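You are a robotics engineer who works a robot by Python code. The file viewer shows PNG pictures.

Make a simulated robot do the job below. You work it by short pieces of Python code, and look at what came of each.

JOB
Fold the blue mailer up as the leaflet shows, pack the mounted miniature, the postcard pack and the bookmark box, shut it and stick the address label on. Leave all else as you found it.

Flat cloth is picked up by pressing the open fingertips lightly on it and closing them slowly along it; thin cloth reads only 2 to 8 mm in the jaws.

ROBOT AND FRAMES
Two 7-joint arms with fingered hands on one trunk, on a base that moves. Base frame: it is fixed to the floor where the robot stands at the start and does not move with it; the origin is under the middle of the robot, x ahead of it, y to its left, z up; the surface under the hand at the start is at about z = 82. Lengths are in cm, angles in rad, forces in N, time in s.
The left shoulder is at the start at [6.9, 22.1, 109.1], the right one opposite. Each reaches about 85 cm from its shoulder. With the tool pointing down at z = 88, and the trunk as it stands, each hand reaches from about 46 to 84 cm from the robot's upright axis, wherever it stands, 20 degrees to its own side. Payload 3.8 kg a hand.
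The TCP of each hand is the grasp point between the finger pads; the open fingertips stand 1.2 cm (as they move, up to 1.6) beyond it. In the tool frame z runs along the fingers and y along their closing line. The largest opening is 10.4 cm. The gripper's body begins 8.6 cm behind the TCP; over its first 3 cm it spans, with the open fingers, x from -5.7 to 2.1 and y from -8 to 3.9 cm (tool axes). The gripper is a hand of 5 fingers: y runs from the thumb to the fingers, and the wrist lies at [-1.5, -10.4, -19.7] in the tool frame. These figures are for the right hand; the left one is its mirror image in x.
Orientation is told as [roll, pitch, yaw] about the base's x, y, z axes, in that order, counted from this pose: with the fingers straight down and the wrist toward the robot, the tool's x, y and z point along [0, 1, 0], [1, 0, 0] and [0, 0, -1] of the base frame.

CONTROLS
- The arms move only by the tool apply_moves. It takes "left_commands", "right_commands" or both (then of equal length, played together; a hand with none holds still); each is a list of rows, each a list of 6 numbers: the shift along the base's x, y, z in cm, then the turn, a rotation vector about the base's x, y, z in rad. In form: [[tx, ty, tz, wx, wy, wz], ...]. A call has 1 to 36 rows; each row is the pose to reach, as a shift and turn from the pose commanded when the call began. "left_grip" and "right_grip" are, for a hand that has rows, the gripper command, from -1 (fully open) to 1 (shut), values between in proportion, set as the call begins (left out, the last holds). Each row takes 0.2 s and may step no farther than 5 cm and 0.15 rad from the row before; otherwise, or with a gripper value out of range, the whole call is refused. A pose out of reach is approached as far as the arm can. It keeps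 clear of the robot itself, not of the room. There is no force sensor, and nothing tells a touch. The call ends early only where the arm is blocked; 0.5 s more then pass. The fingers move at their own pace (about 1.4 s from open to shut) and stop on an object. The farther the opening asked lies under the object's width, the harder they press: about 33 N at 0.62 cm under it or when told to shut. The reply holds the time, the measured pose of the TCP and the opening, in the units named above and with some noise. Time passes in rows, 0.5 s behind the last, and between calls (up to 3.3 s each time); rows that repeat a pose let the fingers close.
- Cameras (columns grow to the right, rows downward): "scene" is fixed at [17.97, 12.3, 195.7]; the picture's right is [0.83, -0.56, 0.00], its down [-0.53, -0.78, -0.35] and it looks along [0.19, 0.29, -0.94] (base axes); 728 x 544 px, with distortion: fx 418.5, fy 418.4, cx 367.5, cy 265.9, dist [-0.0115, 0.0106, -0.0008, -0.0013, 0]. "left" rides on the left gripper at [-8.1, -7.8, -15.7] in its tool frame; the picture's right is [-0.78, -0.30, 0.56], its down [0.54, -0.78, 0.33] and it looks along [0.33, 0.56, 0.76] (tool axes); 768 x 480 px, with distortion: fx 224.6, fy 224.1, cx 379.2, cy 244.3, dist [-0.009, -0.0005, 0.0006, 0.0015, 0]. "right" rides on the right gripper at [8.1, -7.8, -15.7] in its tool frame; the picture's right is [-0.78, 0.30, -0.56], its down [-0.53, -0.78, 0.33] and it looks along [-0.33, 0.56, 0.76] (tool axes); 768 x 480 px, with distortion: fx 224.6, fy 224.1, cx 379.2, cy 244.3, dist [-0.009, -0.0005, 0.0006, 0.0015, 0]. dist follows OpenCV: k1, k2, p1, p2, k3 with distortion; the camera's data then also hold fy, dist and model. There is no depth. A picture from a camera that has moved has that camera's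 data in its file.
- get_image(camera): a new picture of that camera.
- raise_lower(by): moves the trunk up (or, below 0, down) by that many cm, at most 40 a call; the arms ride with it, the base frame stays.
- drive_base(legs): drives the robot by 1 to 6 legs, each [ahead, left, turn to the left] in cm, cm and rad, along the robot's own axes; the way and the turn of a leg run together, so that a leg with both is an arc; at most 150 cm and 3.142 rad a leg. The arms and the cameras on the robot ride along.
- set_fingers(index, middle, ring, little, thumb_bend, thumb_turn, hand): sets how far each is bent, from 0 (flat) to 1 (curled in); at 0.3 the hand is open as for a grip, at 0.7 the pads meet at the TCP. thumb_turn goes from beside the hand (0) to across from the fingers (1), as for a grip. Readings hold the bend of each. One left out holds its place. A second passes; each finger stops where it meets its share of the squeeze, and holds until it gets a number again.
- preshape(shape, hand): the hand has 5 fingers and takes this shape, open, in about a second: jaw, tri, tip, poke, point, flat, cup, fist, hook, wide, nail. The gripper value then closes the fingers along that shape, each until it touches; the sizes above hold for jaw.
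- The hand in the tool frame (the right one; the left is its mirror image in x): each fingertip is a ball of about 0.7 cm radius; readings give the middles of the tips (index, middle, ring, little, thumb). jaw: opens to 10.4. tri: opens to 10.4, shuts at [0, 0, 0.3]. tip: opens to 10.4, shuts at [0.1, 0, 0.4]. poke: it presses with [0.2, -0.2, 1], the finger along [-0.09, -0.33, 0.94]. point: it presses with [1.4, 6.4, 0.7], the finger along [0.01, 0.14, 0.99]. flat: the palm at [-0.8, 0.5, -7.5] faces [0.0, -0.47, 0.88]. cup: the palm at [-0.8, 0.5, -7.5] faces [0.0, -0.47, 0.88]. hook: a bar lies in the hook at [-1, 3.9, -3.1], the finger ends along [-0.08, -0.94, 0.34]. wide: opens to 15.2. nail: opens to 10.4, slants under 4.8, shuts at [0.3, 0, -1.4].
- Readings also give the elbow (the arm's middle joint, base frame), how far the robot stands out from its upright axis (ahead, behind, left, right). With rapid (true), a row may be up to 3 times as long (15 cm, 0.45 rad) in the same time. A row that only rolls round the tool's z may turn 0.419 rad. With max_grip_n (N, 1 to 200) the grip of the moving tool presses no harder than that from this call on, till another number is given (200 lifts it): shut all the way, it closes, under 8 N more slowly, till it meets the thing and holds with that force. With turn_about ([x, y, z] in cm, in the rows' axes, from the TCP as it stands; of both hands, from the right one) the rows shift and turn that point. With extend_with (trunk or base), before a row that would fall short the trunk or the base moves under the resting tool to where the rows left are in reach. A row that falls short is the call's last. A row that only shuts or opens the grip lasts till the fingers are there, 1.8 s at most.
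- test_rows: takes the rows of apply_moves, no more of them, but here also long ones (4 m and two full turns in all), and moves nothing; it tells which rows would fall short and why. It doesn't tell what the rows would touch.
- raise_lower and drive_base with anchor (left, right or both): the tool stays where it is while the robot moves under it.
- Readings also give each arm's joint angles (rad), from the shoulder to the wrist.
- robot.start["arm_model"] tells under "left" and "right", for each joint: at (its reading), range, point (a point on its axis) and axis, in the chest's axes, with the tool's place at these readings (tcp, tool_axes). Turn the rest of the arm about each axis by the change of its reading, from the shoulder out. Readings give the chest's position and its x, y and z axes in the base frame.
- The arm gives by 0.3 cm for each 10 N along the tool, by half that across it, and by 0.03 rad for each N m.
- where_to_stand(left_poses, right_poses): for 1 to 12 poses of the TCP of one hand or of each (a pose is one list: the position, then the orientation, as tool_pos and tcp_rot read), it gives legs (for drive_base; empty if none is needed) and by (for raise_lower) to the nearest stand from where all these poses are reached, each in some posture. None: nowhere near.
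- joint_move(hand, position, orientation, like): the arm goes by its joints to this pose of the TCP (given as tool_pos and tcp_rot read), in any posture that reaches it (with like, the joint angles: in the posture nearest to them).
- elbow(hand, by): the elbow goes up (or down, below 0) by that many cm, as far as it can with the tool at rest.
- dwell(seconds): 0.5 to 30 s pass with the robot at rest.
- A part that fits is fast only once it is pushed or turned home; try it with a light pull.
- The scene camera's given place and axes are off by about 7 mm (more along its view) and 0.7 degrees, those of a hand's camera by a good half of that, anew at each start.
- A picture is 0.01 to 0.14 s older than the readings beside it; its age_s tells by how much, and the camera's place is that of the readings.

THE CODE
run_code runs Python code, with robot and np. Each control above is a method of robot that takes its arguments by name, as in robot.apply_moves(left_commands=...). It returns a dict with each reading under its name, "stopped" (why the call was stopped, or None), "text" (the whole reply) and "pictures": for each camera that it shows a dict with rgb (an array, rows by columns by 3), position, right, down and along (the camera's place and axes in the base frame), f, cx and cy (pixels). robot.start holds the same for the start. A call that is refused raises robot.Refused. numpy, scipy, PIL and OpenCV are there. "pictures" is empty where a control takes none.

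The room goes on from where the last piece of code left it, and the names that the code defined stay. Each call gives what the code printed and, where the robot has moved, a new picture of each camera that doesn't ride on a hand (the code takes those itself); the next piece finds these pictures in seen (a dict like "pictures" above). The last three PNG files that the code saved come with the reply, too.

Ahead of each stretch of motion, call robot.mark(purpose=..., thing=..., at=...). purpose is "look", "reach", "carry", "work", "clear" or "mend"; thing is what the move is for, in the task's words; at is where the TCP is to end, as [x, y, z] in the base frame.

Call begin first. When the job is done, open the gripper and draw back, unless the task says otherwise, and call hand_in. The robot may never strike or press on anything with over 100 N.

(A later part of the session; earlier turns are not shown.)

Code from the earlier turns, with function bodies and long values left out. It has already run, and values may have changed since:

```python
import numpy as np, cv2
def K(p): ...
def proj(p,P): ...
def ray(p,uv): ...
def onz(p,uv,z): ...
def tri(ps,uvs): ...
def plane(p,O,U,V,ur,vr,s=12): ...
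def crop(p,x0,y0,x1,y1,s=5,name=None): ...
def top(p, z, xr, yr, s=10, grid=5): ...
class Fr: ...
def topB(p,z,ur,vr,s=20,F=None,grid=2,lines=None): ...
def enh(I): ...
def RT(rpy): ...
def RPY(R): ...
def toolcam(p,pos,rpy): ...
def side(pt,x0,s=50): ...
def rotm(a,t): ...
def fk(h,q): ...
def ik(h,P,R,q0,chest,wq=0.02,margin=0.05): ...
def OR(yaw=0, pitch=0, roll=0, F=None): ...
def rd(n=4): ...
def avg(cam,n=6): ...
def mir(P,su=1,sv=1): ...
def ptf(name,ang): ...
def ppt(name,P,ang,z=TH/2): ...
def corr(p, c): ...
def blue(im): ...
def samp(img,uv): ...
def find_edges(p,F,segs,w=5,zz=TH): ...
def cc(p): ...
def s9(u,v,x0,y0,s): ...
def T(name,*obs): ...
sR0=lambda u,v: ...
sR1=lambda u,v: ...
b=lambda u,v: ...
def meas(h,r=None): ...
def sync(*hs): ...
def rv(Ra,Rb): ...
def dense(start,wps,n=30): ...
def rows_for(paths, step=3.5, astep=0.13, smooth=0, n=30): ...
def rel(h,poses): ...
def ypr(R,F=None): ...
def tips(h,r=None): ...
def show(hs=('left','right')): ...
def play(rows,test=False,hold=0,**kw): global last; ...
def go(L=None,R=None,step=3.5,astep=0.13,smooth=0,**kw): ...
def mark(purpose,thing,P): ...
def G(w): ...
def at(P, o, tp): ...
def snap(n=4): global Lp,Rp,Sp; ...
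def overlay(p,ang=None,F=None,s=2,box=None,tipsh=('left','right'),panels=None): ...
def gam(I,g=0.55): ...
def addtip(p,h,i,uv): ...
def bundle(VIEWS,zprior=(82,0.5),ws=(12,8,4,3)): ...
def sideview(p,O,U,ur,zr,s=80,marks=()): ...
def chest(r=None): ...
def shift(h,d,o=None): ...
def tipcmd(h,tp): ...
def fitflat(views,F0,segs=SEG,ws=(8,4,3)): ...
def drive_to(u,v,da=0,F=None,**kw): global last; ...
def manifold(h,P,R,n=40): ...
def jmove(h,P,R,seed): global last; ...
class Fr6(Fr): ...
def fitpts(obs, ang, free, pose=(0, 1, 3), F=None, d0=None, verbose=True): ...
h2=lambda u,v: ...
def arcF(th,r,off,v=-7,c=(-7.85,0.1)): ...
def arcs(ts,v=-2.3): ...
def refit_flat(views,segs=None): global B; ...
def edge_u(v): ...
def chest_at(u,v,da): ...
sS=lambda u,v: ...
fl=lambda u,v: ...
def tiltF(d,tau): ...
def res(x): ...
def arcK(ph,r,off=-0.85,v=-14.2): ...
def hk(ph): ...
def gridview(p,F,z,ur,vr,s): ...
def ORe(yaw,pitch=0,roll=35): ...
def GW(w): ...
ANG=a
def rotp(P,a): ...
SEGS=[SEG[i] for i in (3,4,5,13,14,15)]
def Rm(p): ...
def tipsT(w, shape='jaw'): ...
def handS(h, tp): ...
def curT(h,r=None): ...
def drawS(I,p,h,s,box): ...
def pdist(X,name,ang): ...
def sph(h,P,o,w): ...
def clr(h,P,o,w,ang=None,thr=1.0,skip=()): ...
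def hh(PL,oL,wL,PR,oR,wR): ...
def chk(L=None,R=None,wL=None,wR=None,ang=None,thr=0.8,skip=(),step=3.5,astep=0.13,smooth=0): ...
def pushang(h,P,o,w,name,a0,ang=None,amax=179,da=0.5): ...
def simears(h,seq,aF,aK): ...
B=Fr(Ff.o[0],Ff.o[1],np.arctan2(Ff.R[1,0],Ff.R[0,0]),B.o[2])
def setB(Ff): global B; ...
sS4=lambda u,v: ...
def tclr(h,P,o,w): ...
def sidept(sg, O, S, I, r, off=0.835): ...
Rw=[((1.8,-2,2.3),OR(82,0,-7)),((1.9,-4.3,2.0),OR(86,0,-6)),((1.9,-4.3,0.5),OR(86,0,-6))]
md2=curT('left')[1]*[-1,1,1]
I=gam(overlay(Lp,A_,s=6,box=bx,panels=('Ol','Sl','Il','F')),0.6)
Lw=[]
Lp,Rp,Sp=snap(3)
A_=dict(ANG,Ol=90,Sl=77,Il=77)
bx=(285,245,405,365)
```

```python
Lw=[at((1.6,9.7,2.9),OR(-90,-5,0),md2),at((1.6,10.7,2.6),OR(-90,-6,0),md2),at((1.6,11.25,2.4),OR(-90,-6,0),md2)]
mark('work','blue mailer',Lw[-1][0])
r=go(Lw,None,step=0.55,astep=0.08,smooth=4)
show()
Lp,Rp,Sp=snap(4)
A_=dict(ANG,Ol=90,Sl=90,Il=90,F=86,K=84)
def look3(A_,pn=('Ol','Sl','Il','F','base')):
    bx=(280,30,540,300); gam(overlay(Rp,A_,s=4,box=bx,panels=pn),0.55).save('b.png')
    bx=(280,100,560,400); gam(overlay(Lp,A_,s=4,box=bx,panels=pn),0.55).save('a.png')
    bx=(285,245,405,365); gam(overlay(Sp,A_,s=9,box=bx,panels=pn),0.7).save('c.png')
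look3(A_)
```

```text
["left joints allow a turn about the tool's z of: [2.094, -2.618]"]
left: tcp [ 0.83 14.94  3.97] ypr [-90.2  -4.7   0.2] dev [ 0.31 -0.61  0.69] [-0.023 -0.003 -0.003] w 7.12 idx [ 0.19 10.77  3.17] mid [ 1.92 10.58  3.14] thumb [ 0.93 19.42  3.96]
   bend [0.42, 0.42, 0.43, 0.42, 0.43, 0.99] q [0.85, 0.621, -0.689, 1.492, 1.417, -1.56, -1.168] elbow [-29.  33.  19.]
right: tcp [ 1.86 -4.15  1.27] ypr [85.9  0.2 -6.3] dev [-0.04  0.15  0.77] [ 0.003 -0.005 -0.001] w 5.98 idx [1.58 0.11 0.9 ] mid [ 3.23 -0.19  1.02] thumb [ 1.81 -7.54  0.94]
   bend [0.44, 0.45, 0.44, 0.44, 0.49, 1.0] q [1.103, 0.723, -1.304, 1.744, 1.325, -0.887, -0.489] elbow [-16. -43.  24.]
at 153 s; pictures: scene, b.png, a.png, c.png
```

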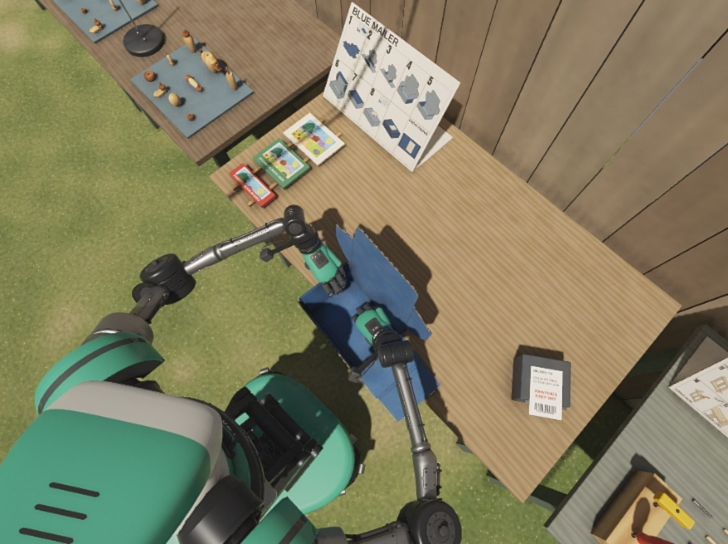

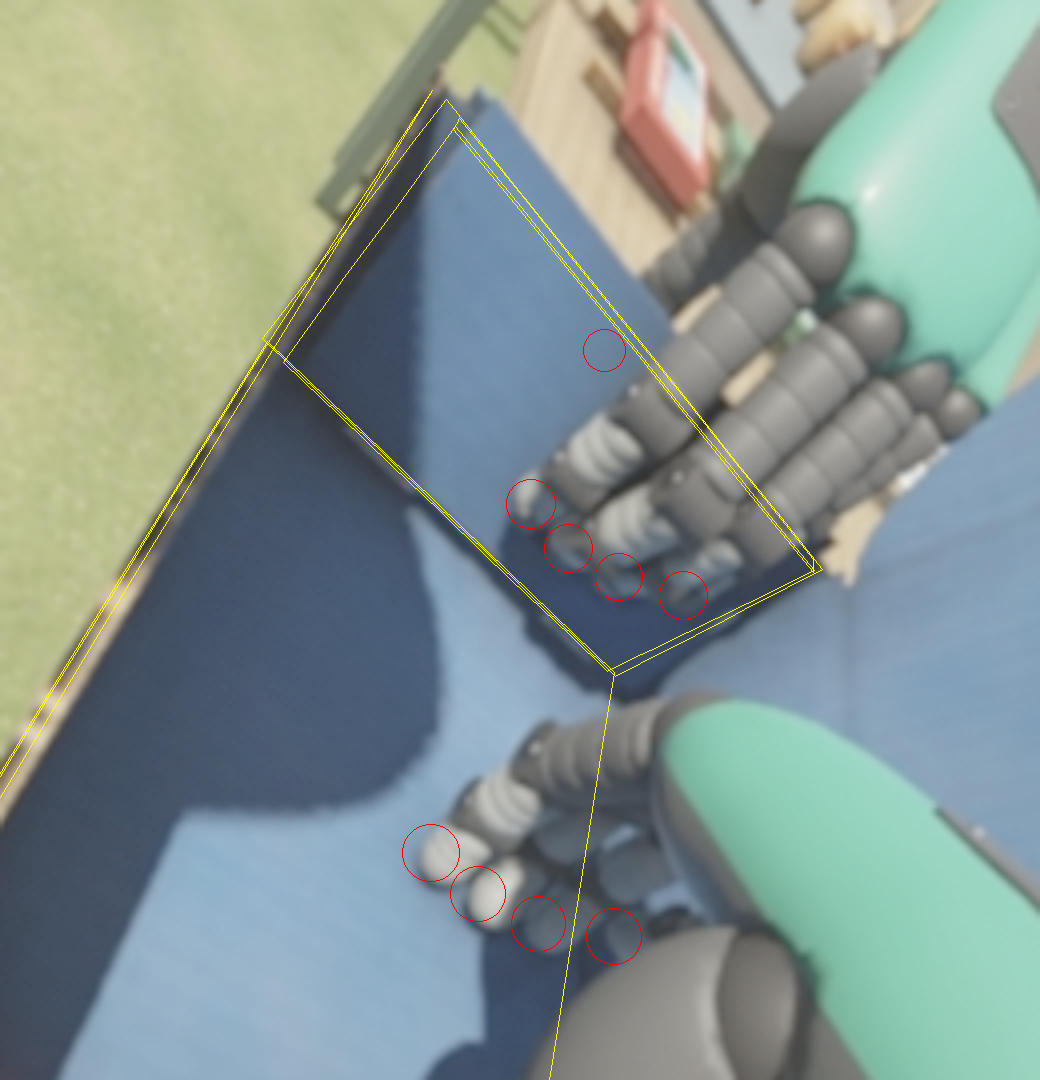

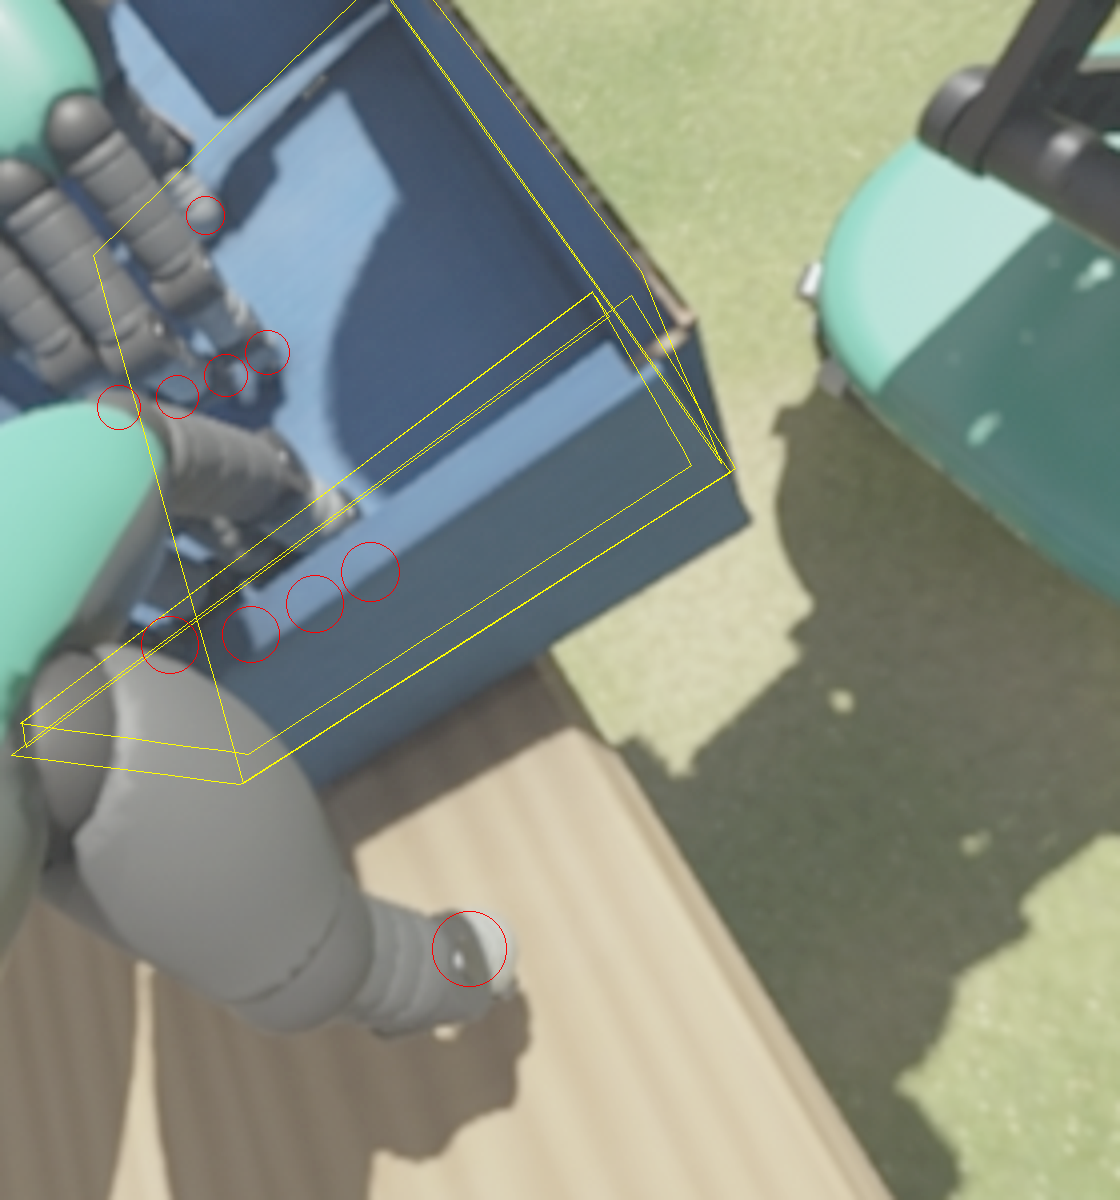

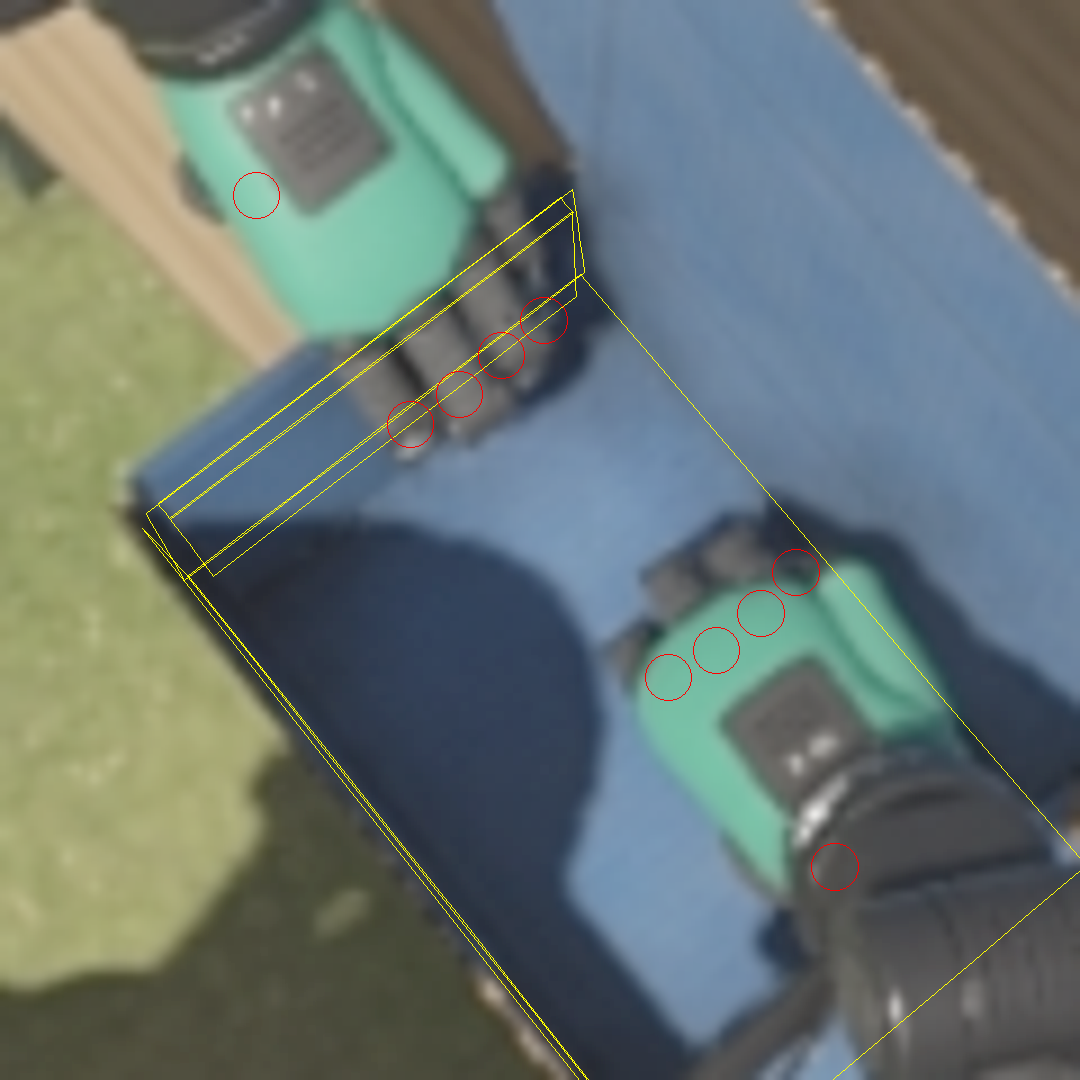

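```python
obs=[(Lp,'base',(-7.65,12.3,-0.05),s9(752,520,280,100,4)),(Sp,'Ir',(7.15,-27.7),(438.2,385.3)),(Sp,'Ir',(-7.15,-27.7),(398.5,419.5))]
Ff=fitflat([Lp,Rp,Sp],Fr(*B.w([0,1,0])[:2],B.a,B.o[2]),SEGS[3:],ws=(6,4,3)); print(np.round(B.l(Ff.o),2),np.degrees(Ff.a-B.a))
print(B.l(onz(cc(Lp),s9(752,520,280,100,4),B.o[2]-0.05)))
overlay(Sp,A_,F=Ff,s=4,box=(240,170,540,460)).save('c.png')
overlay(Lp,A_,F=Ff,s=2).save('a.png')
overlay(Rp,A_,F=Ff,s=2).save('b.png')
```

```text
[3, 17] 0.6777534759664394
[-0.03  1.12  0.  ] 0.1497405278181123
[[-7.546 13.417 -0.05 ]]
at 153 s; pictures: c.png, a.png, b.png
```

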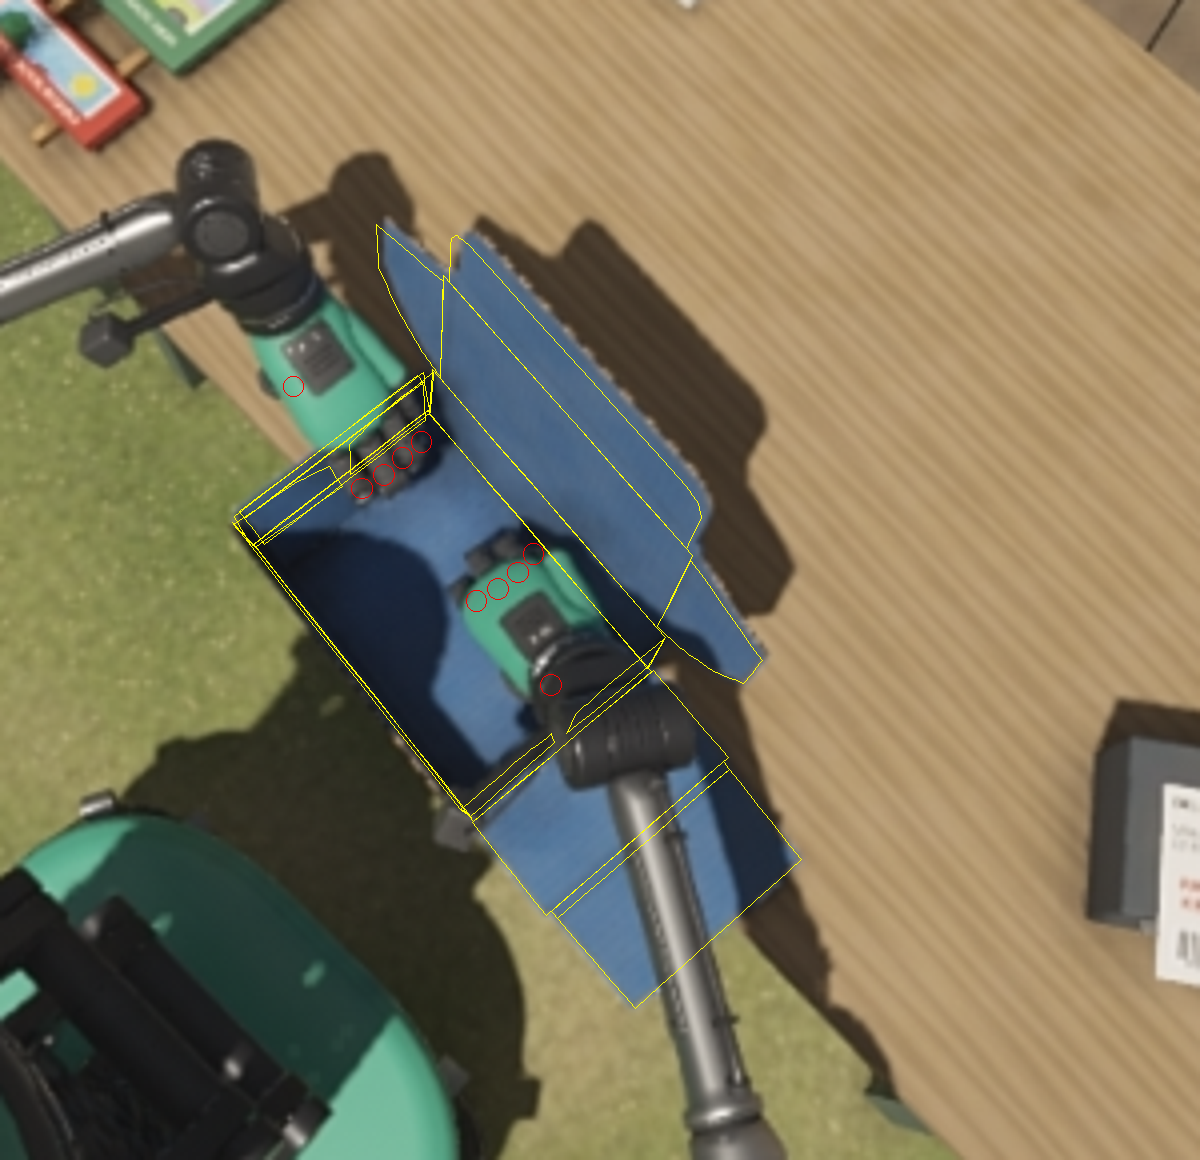

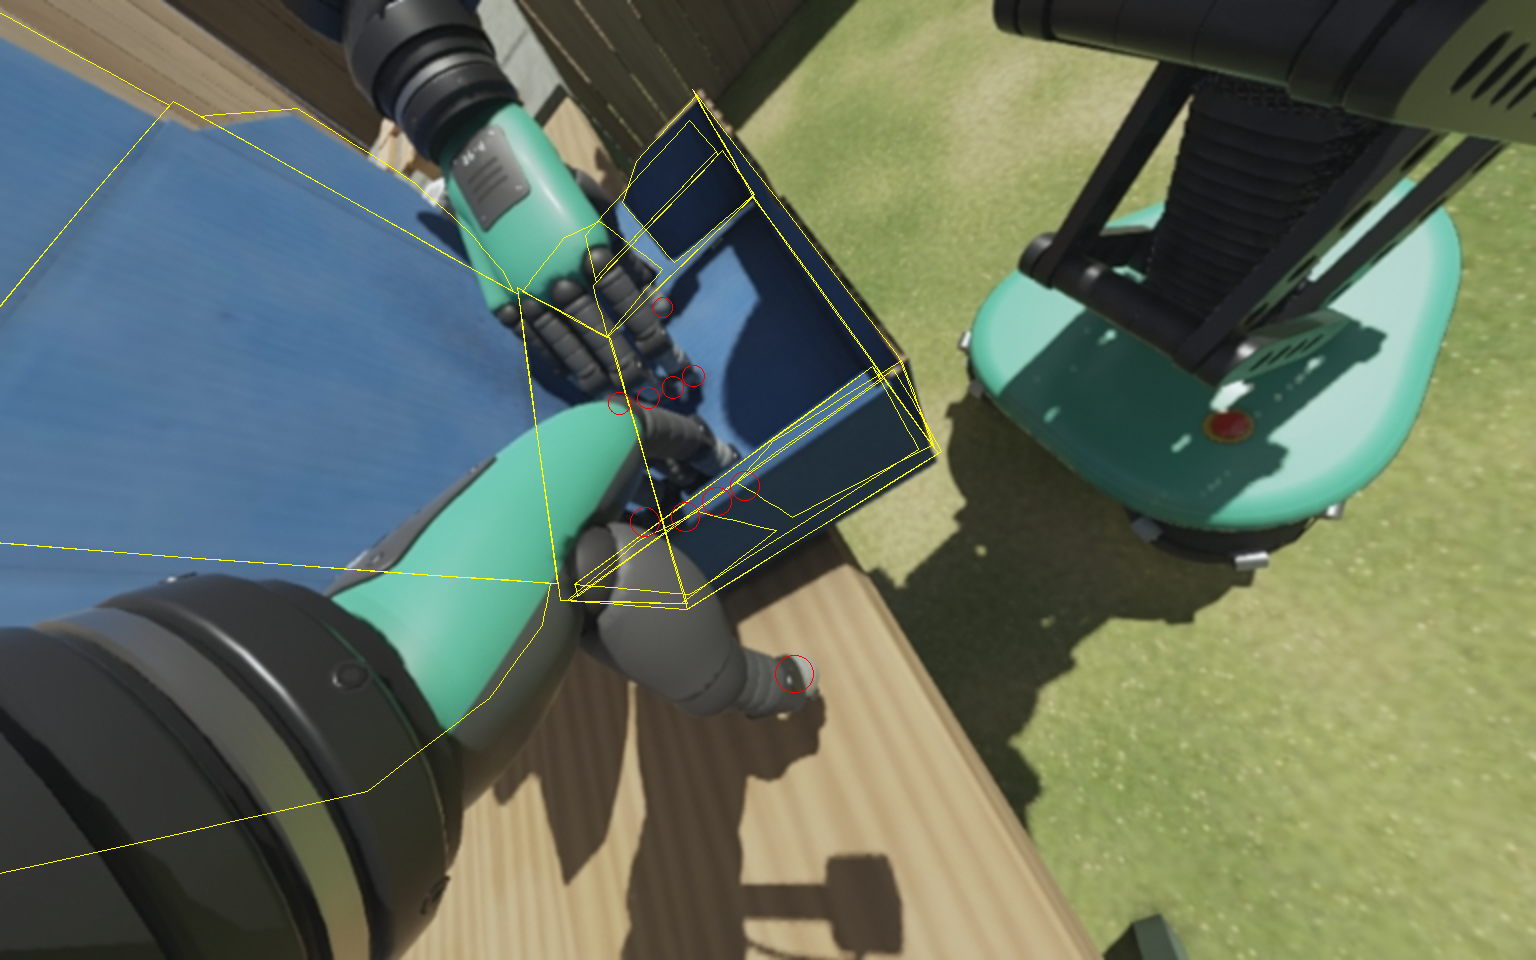

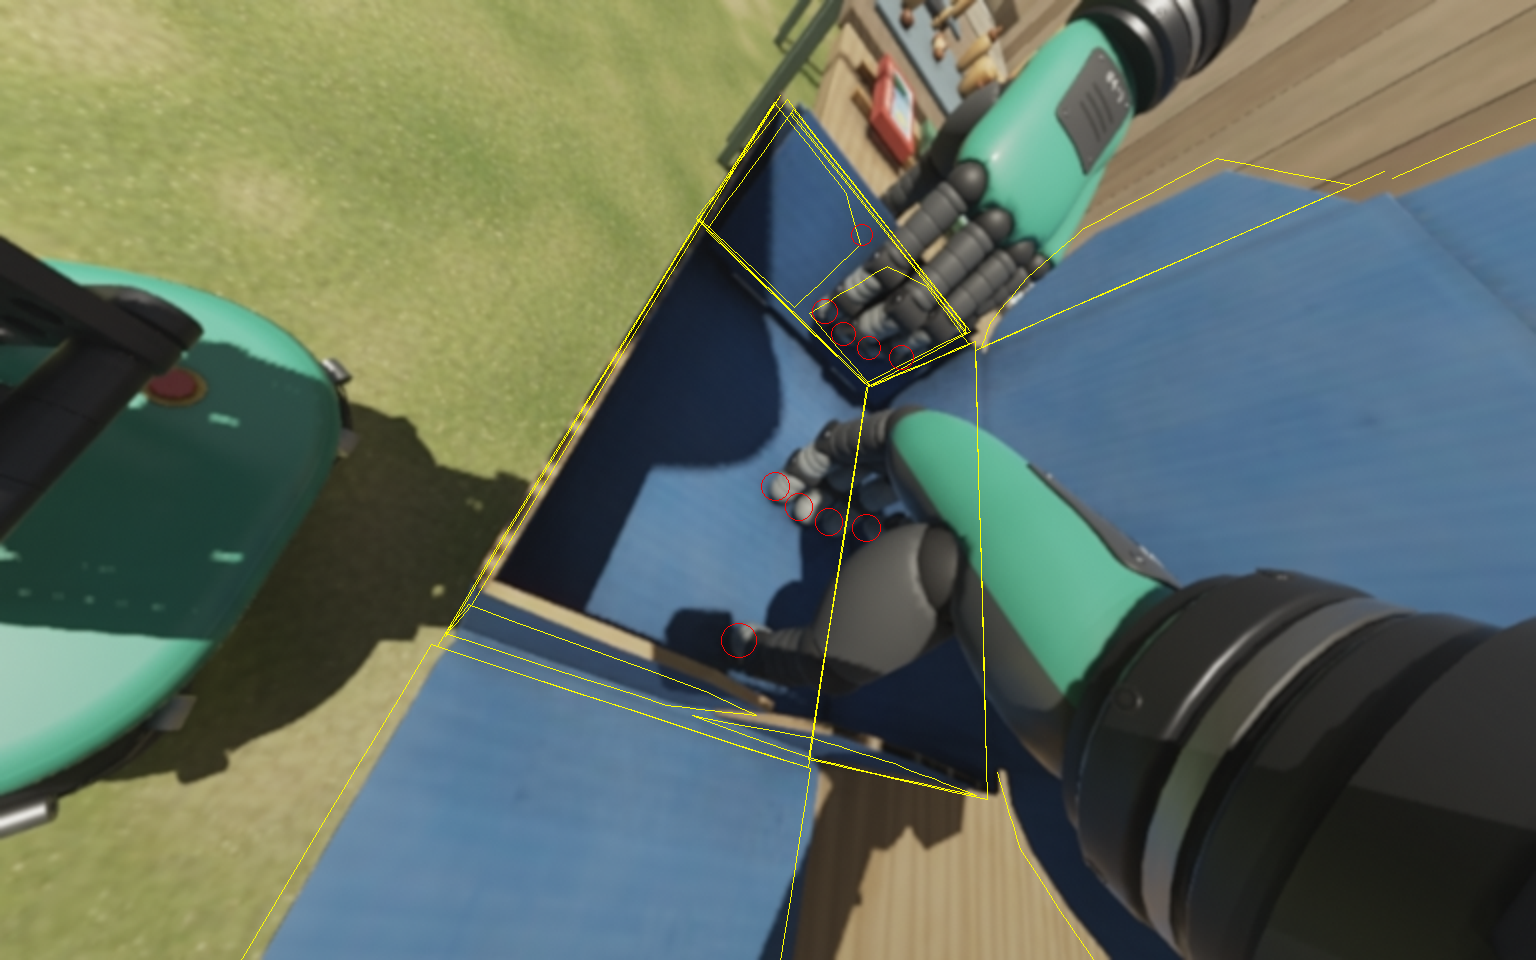

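```python
setB(Ff); ANG.update(Ol=90,Sl=83,Il=82,F=85,K=82)
mark('work','blue mailer',(0.6,12.0,2.9))
r=go([((0.6,12.0,3.0),OR(-90,0,0))],None,step=0.7,left_grip=G(4.0),hold=1)
show()
Lp,Rp,Sp=snap(3)
look3(ANG)
```

```text
["left joints allow a turn about the tool's z of: [2.094, -2.618]"]
left: tcp [ 0.67 12.01  3.12] ypr [-90.1   0.2  -0.1] dev [0.07 0.01 0.12] [-0.004  0.002 -0.001] w 4.58 idx [0.05 9.29 2.78] mid [1.7  9.16 2.7 ] thumb [ 0.8  15.7   2.73]
   bend [0.54, 0.54, 0.55, 0.54, 0.47, 1.0] q [0.813, 0.595, -0.665, 1.471, 1.457, -1.525, -1.187] elbow [-29.  32.  18.]
right: tcp [ 1.9  -5.25  1.27] ypr [85.8  0.2 -6.2] dev [-0.01  0.17  0.77] [ 0.004 -0.004 -0.001] w 6.05 idx [ 1.67 -1.14  0.91] mid [ 3.29 -1.29  1.02] thumb [ 1.75 -8.76  0.96]
   bend [0.44, 0.45, 0.44, 0.44, 0.49, 1.0] q [1.103, 0.724, -1.302, 1.744, 1.328, -0.885, -0.492] elbow [-16. -44.  24.]
at 154 s; pictures: scene, b.png, a.png, c.png
```

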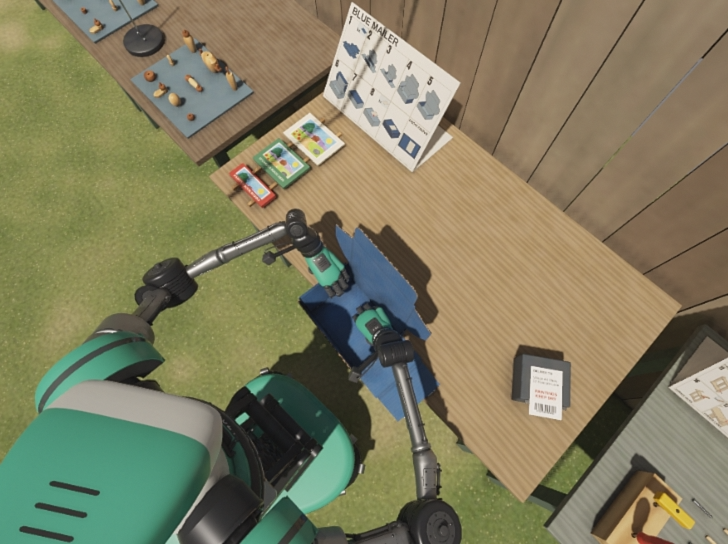

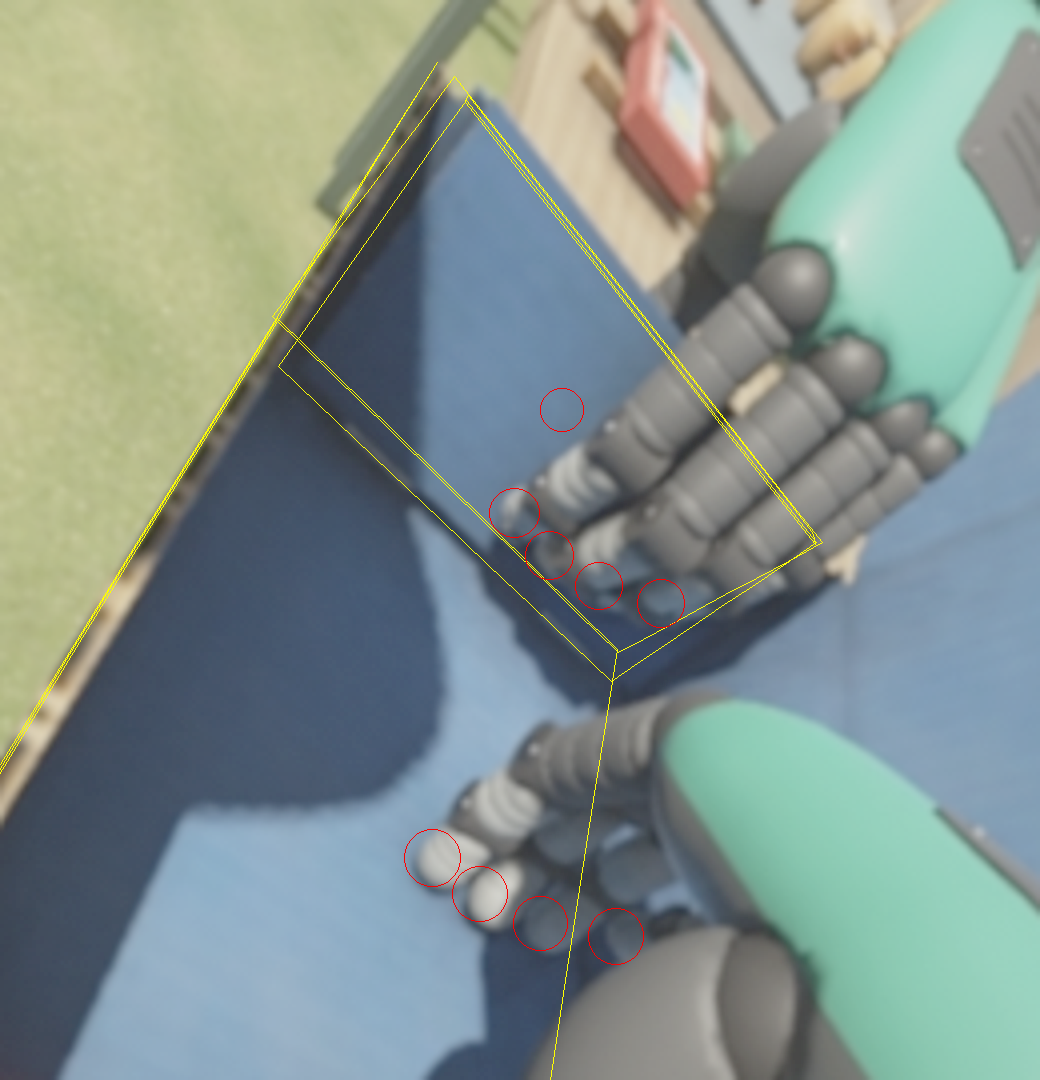

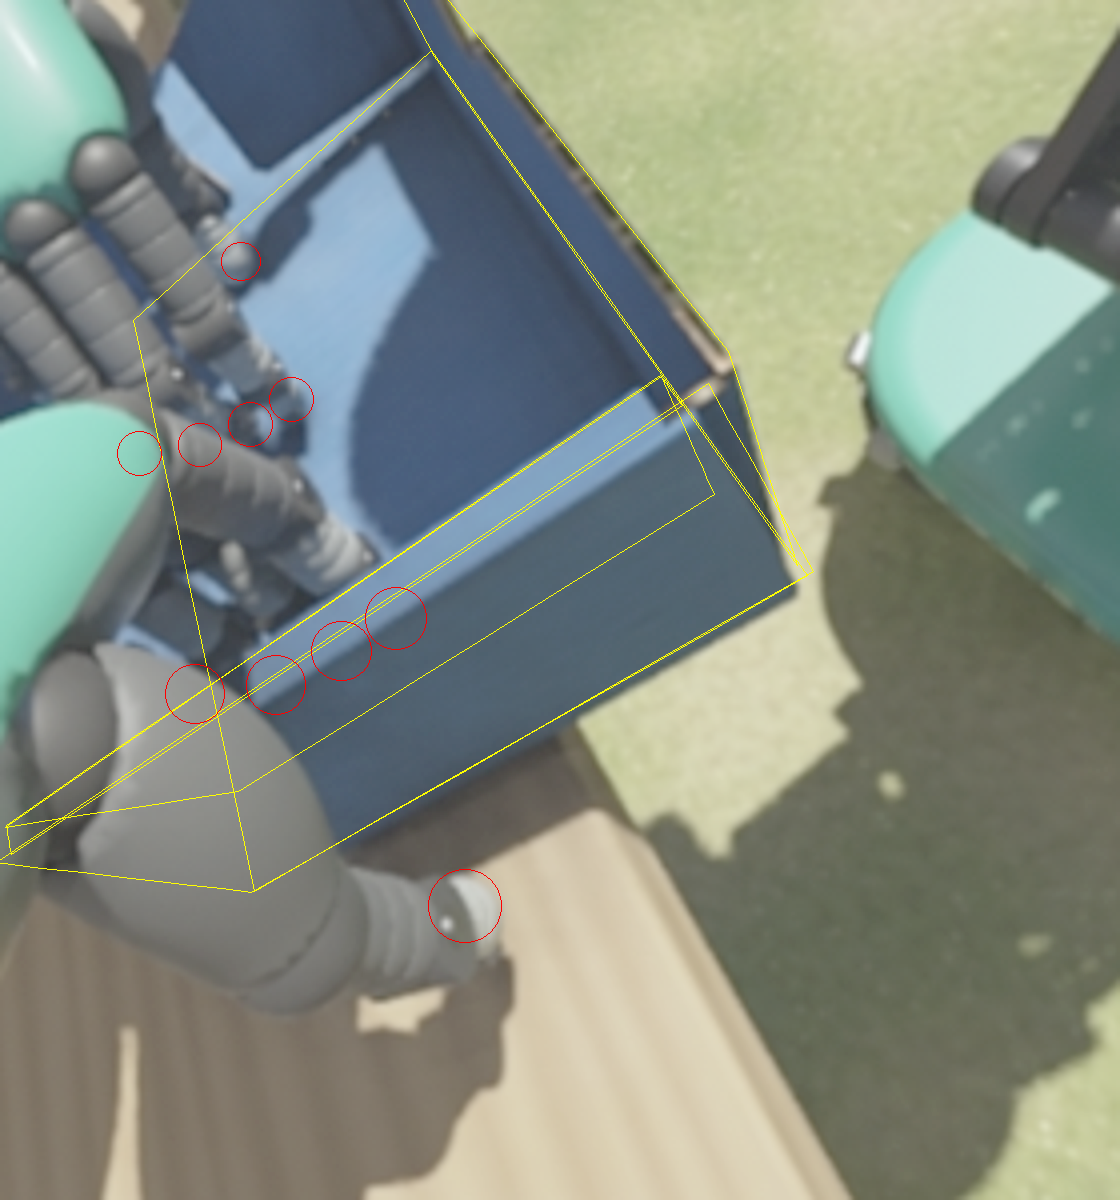

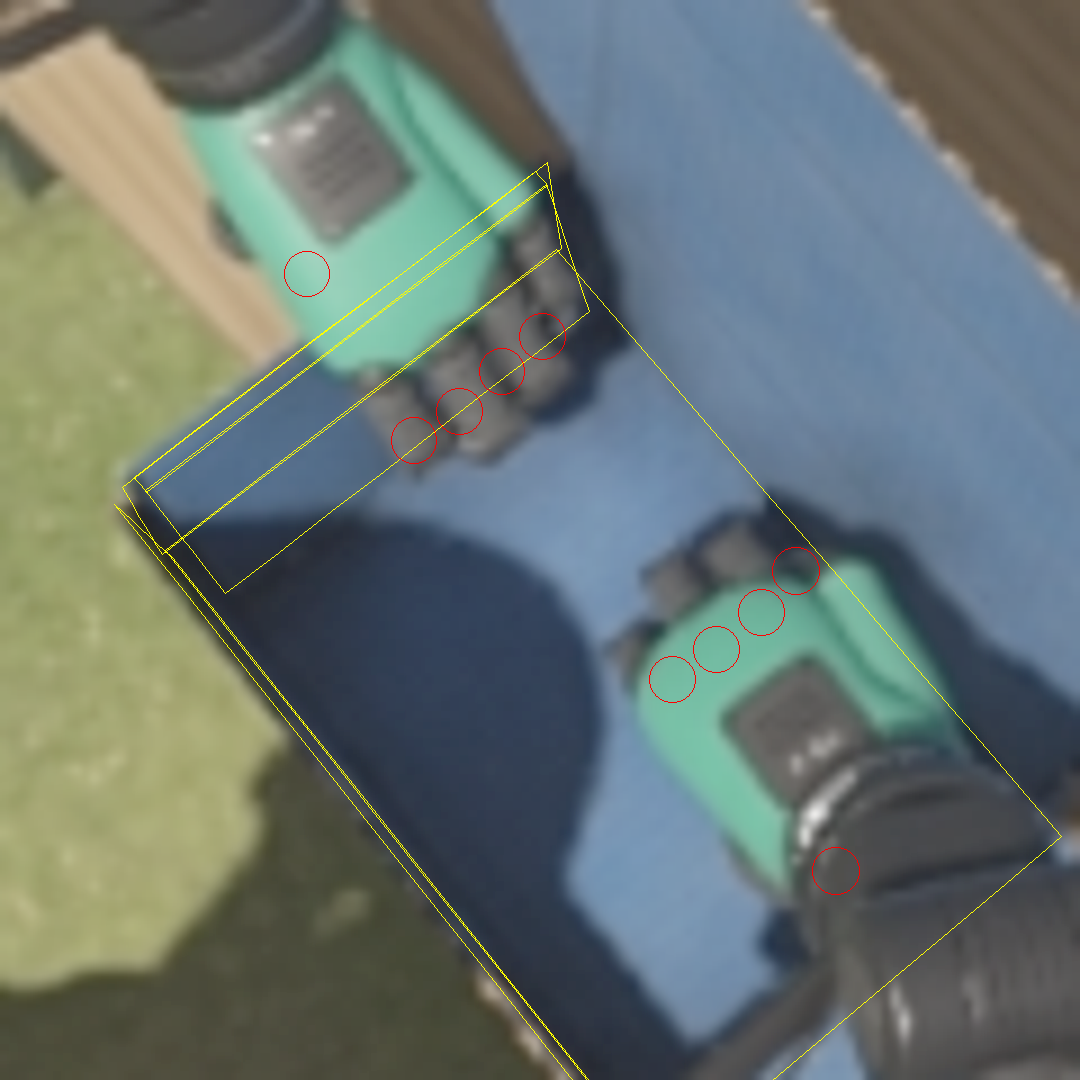

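```python
mark('work','blue mailer',(0.6,11.9,2.1))
r=go([((0.6,11.85,2.0),OR(-90,0,0))],None,step=0.6)
show(['left'])
r=go([((0.6,11.9,2.3),OR(-90,0,0))],None,step=0.15,left_grip=1,hold=4)
show()
Lp,Rp,Sp=snap(3)
look3(dict(ANG,Sl=90,Il=90))
```

```text
["left joints allow a turn about the tool's z of: [2.094, -2.967]"]
left: tcp [ 0.73 12.02  2.08] ypr [-90.1   0.2  -0.1] dev [0.13 0.17 0.08] [-0.004  0.002 -0.001] w 4.1 idx [0.   9.35 1.72] mid [1.76 9.16 1.66] thumb [ 0.76 14.84  1.79]
   bend [0.54, 0.54, 0.55, 0.54, 0.54, 1.0] q [0.803, 0.588, -0.672, 1.457, 1.449, -1.51, -1.203] elbow [-29.  31.  18.]
["left joints allow a turn about the tool's z of: [2.094, -2.967]"]
left: tcp [ 0.66 11.97  2.31] ypr [-90.2   0.2  -0.1] dev [0.06 0.07 0.01] [-0.004  0.002 -0.003] w 2.73 idx [0.02 9.18 1.89] mid [1.68 9.12 1.89] thumb [ 0.61 13.16  1.99]
   bend [0.54, 0.54, 0.55, 0.61, 0.66, 1.0] q [0.808, 0.588, -0.67, 1.457, 1.45, -1.515, -1.201] elbow [-29.  31.  18.]
right: tcp [ 1.91 -5.23  1.27] ypr [85.8  0.2 -6.2] dev [-0.    0.19  0.77] [ 0.004 -0.004 -0.001] w 6.03 idx [ 1.67 -1.12  0.91] mid [ 3.29 -1.27  1.02] thumb [ 1.75 -8.74  0.96]
   bend [0.45, 0.45, 0.44, 0.44, 0.49, 1.0] q [1.103, 0.724, -1.302, 1.744, 1.328, -0.885, -0.492] elbow [-16. -44.  24.]
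at 157 s; pictures: scene, b.png, a.png, c.png
```

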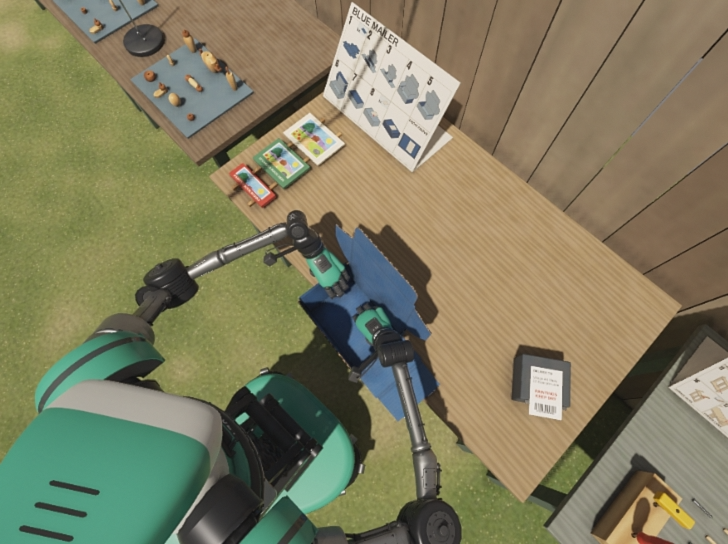

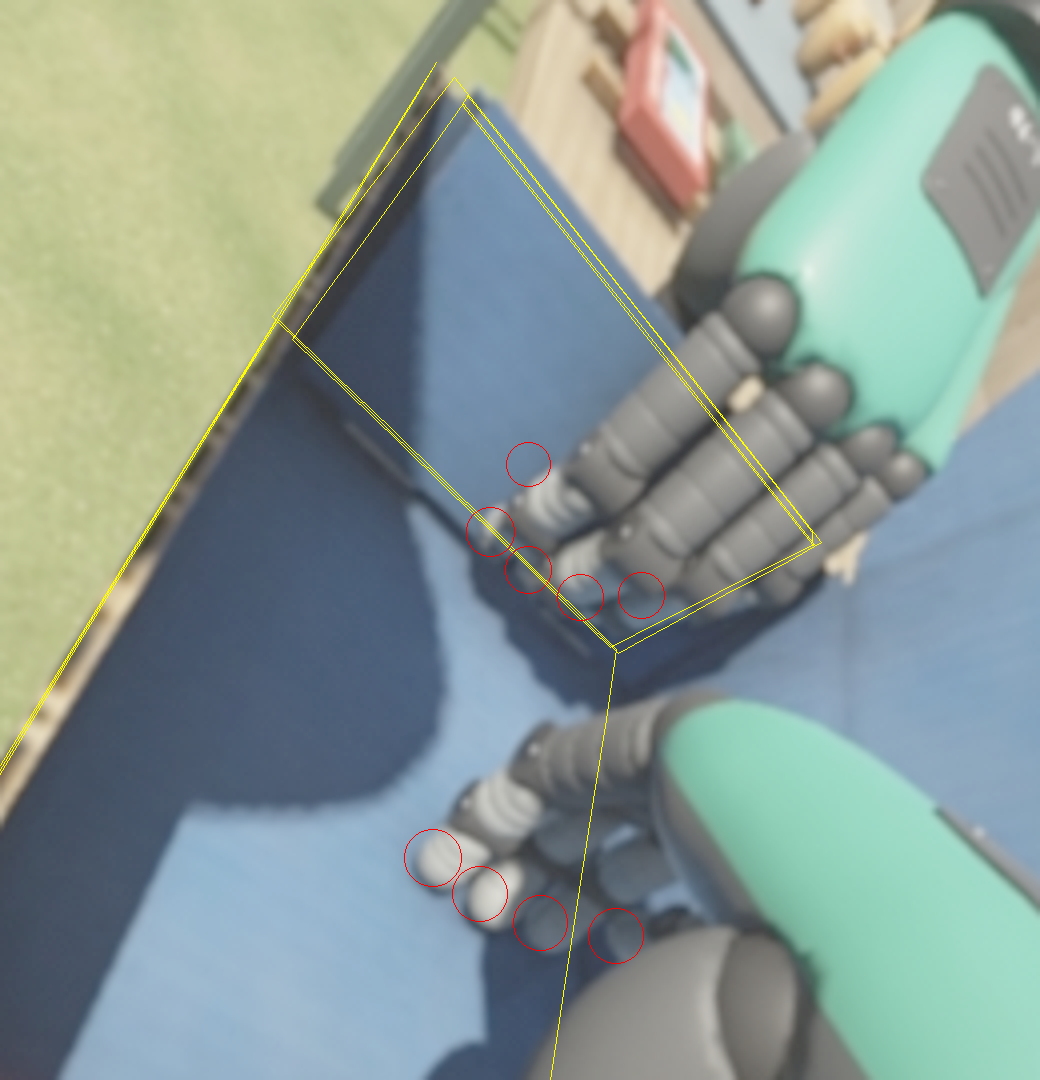

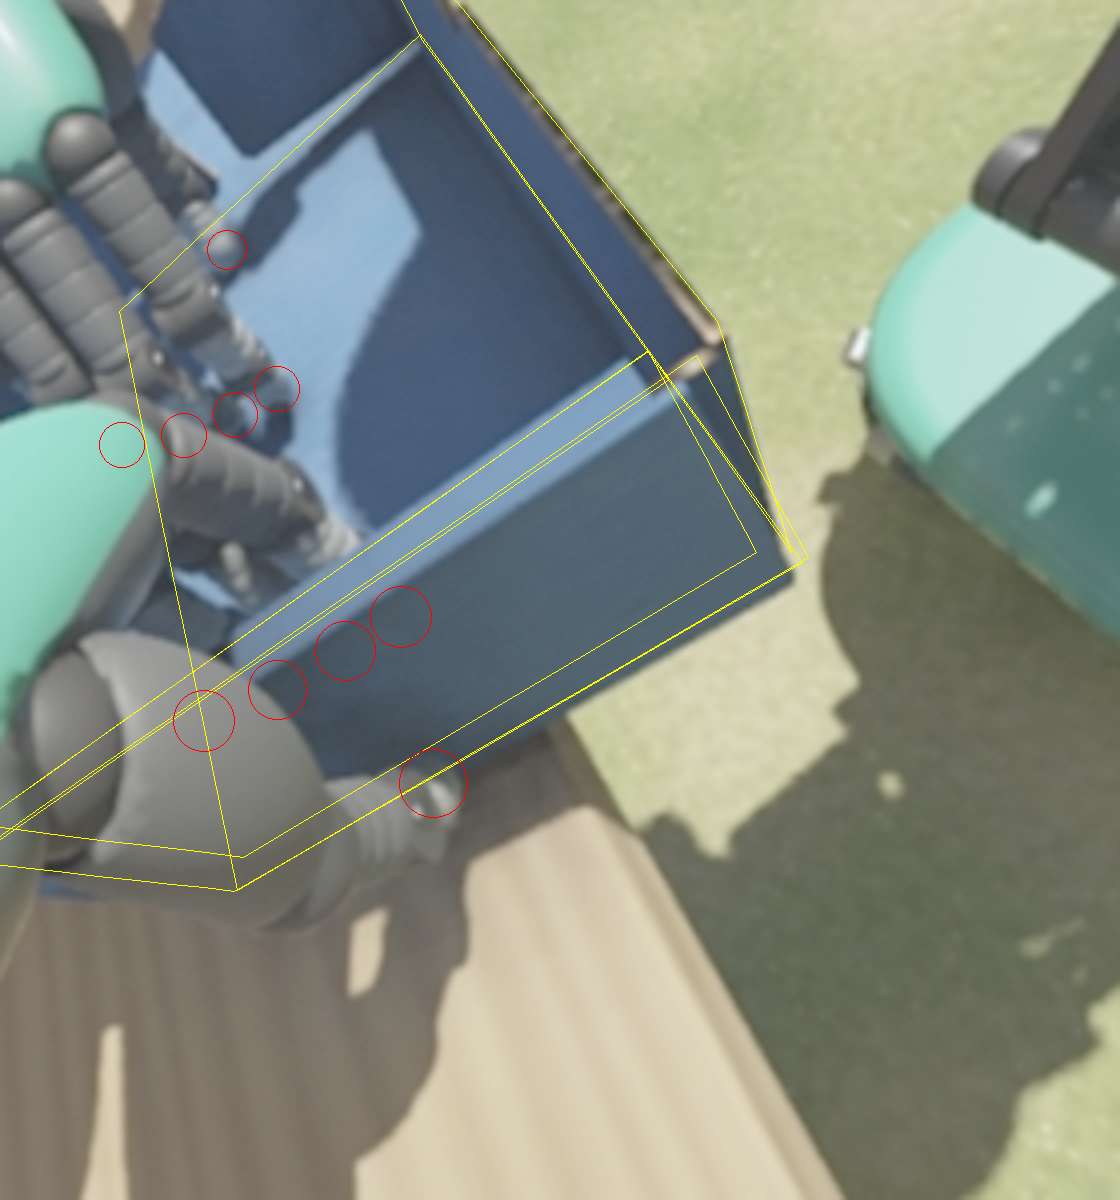

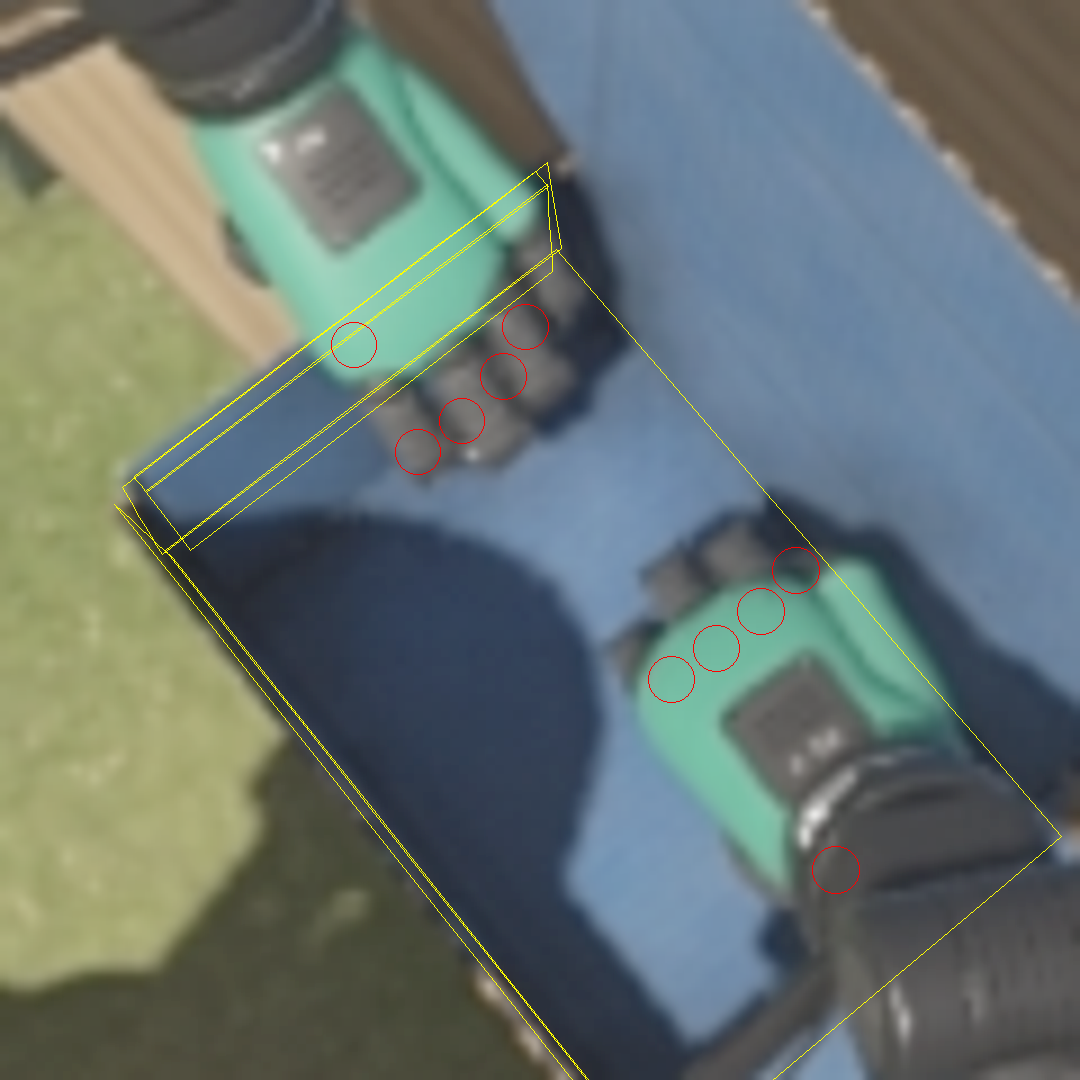

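```python
r=robot.dwell(seconds=0.7); last=r; show(['left']); print(last['left_fingertips'])
Lp,Rp,Sp=snap(8)
gam(crop(Rp,335,95,455,215,9),0.45).save('b.png')
gam(crop(Lp,400,160,490,260,10),0.55).save('a.png')
gam(crop(Rp,375,35,430,90,14),0.55).save('c.png')
```

```text
left: tcp [ 0.75 12.38  1.89] ypr [-90.   -0.1  -0.3] dev [ 0.15  0.48 -0.41] [0.002 0.005 0.001] w 2.07 idx [ 0.25 10.64  1.74] mid [ 1.9  10.46  1.65] thumb [ 0.61 12.4   1.99]
   bend [0.63, 0.62, 0.61, 0.61, 0.78, 1.0] q [0.805, 0.592, -0.67, 1.452, 1.447, -1.515, -1.206] elbow [-29.  31.  18.]
[[-0.5, 1.74, 0.15], [1.15, 1.92, 0.23], [2.77, 1.99, -0.07], [4.16, 2.23, -1.29], [-0.14, -0.02, -0.1]]
at 158 s; pictures: scene, b.png, a.png, c.png
```

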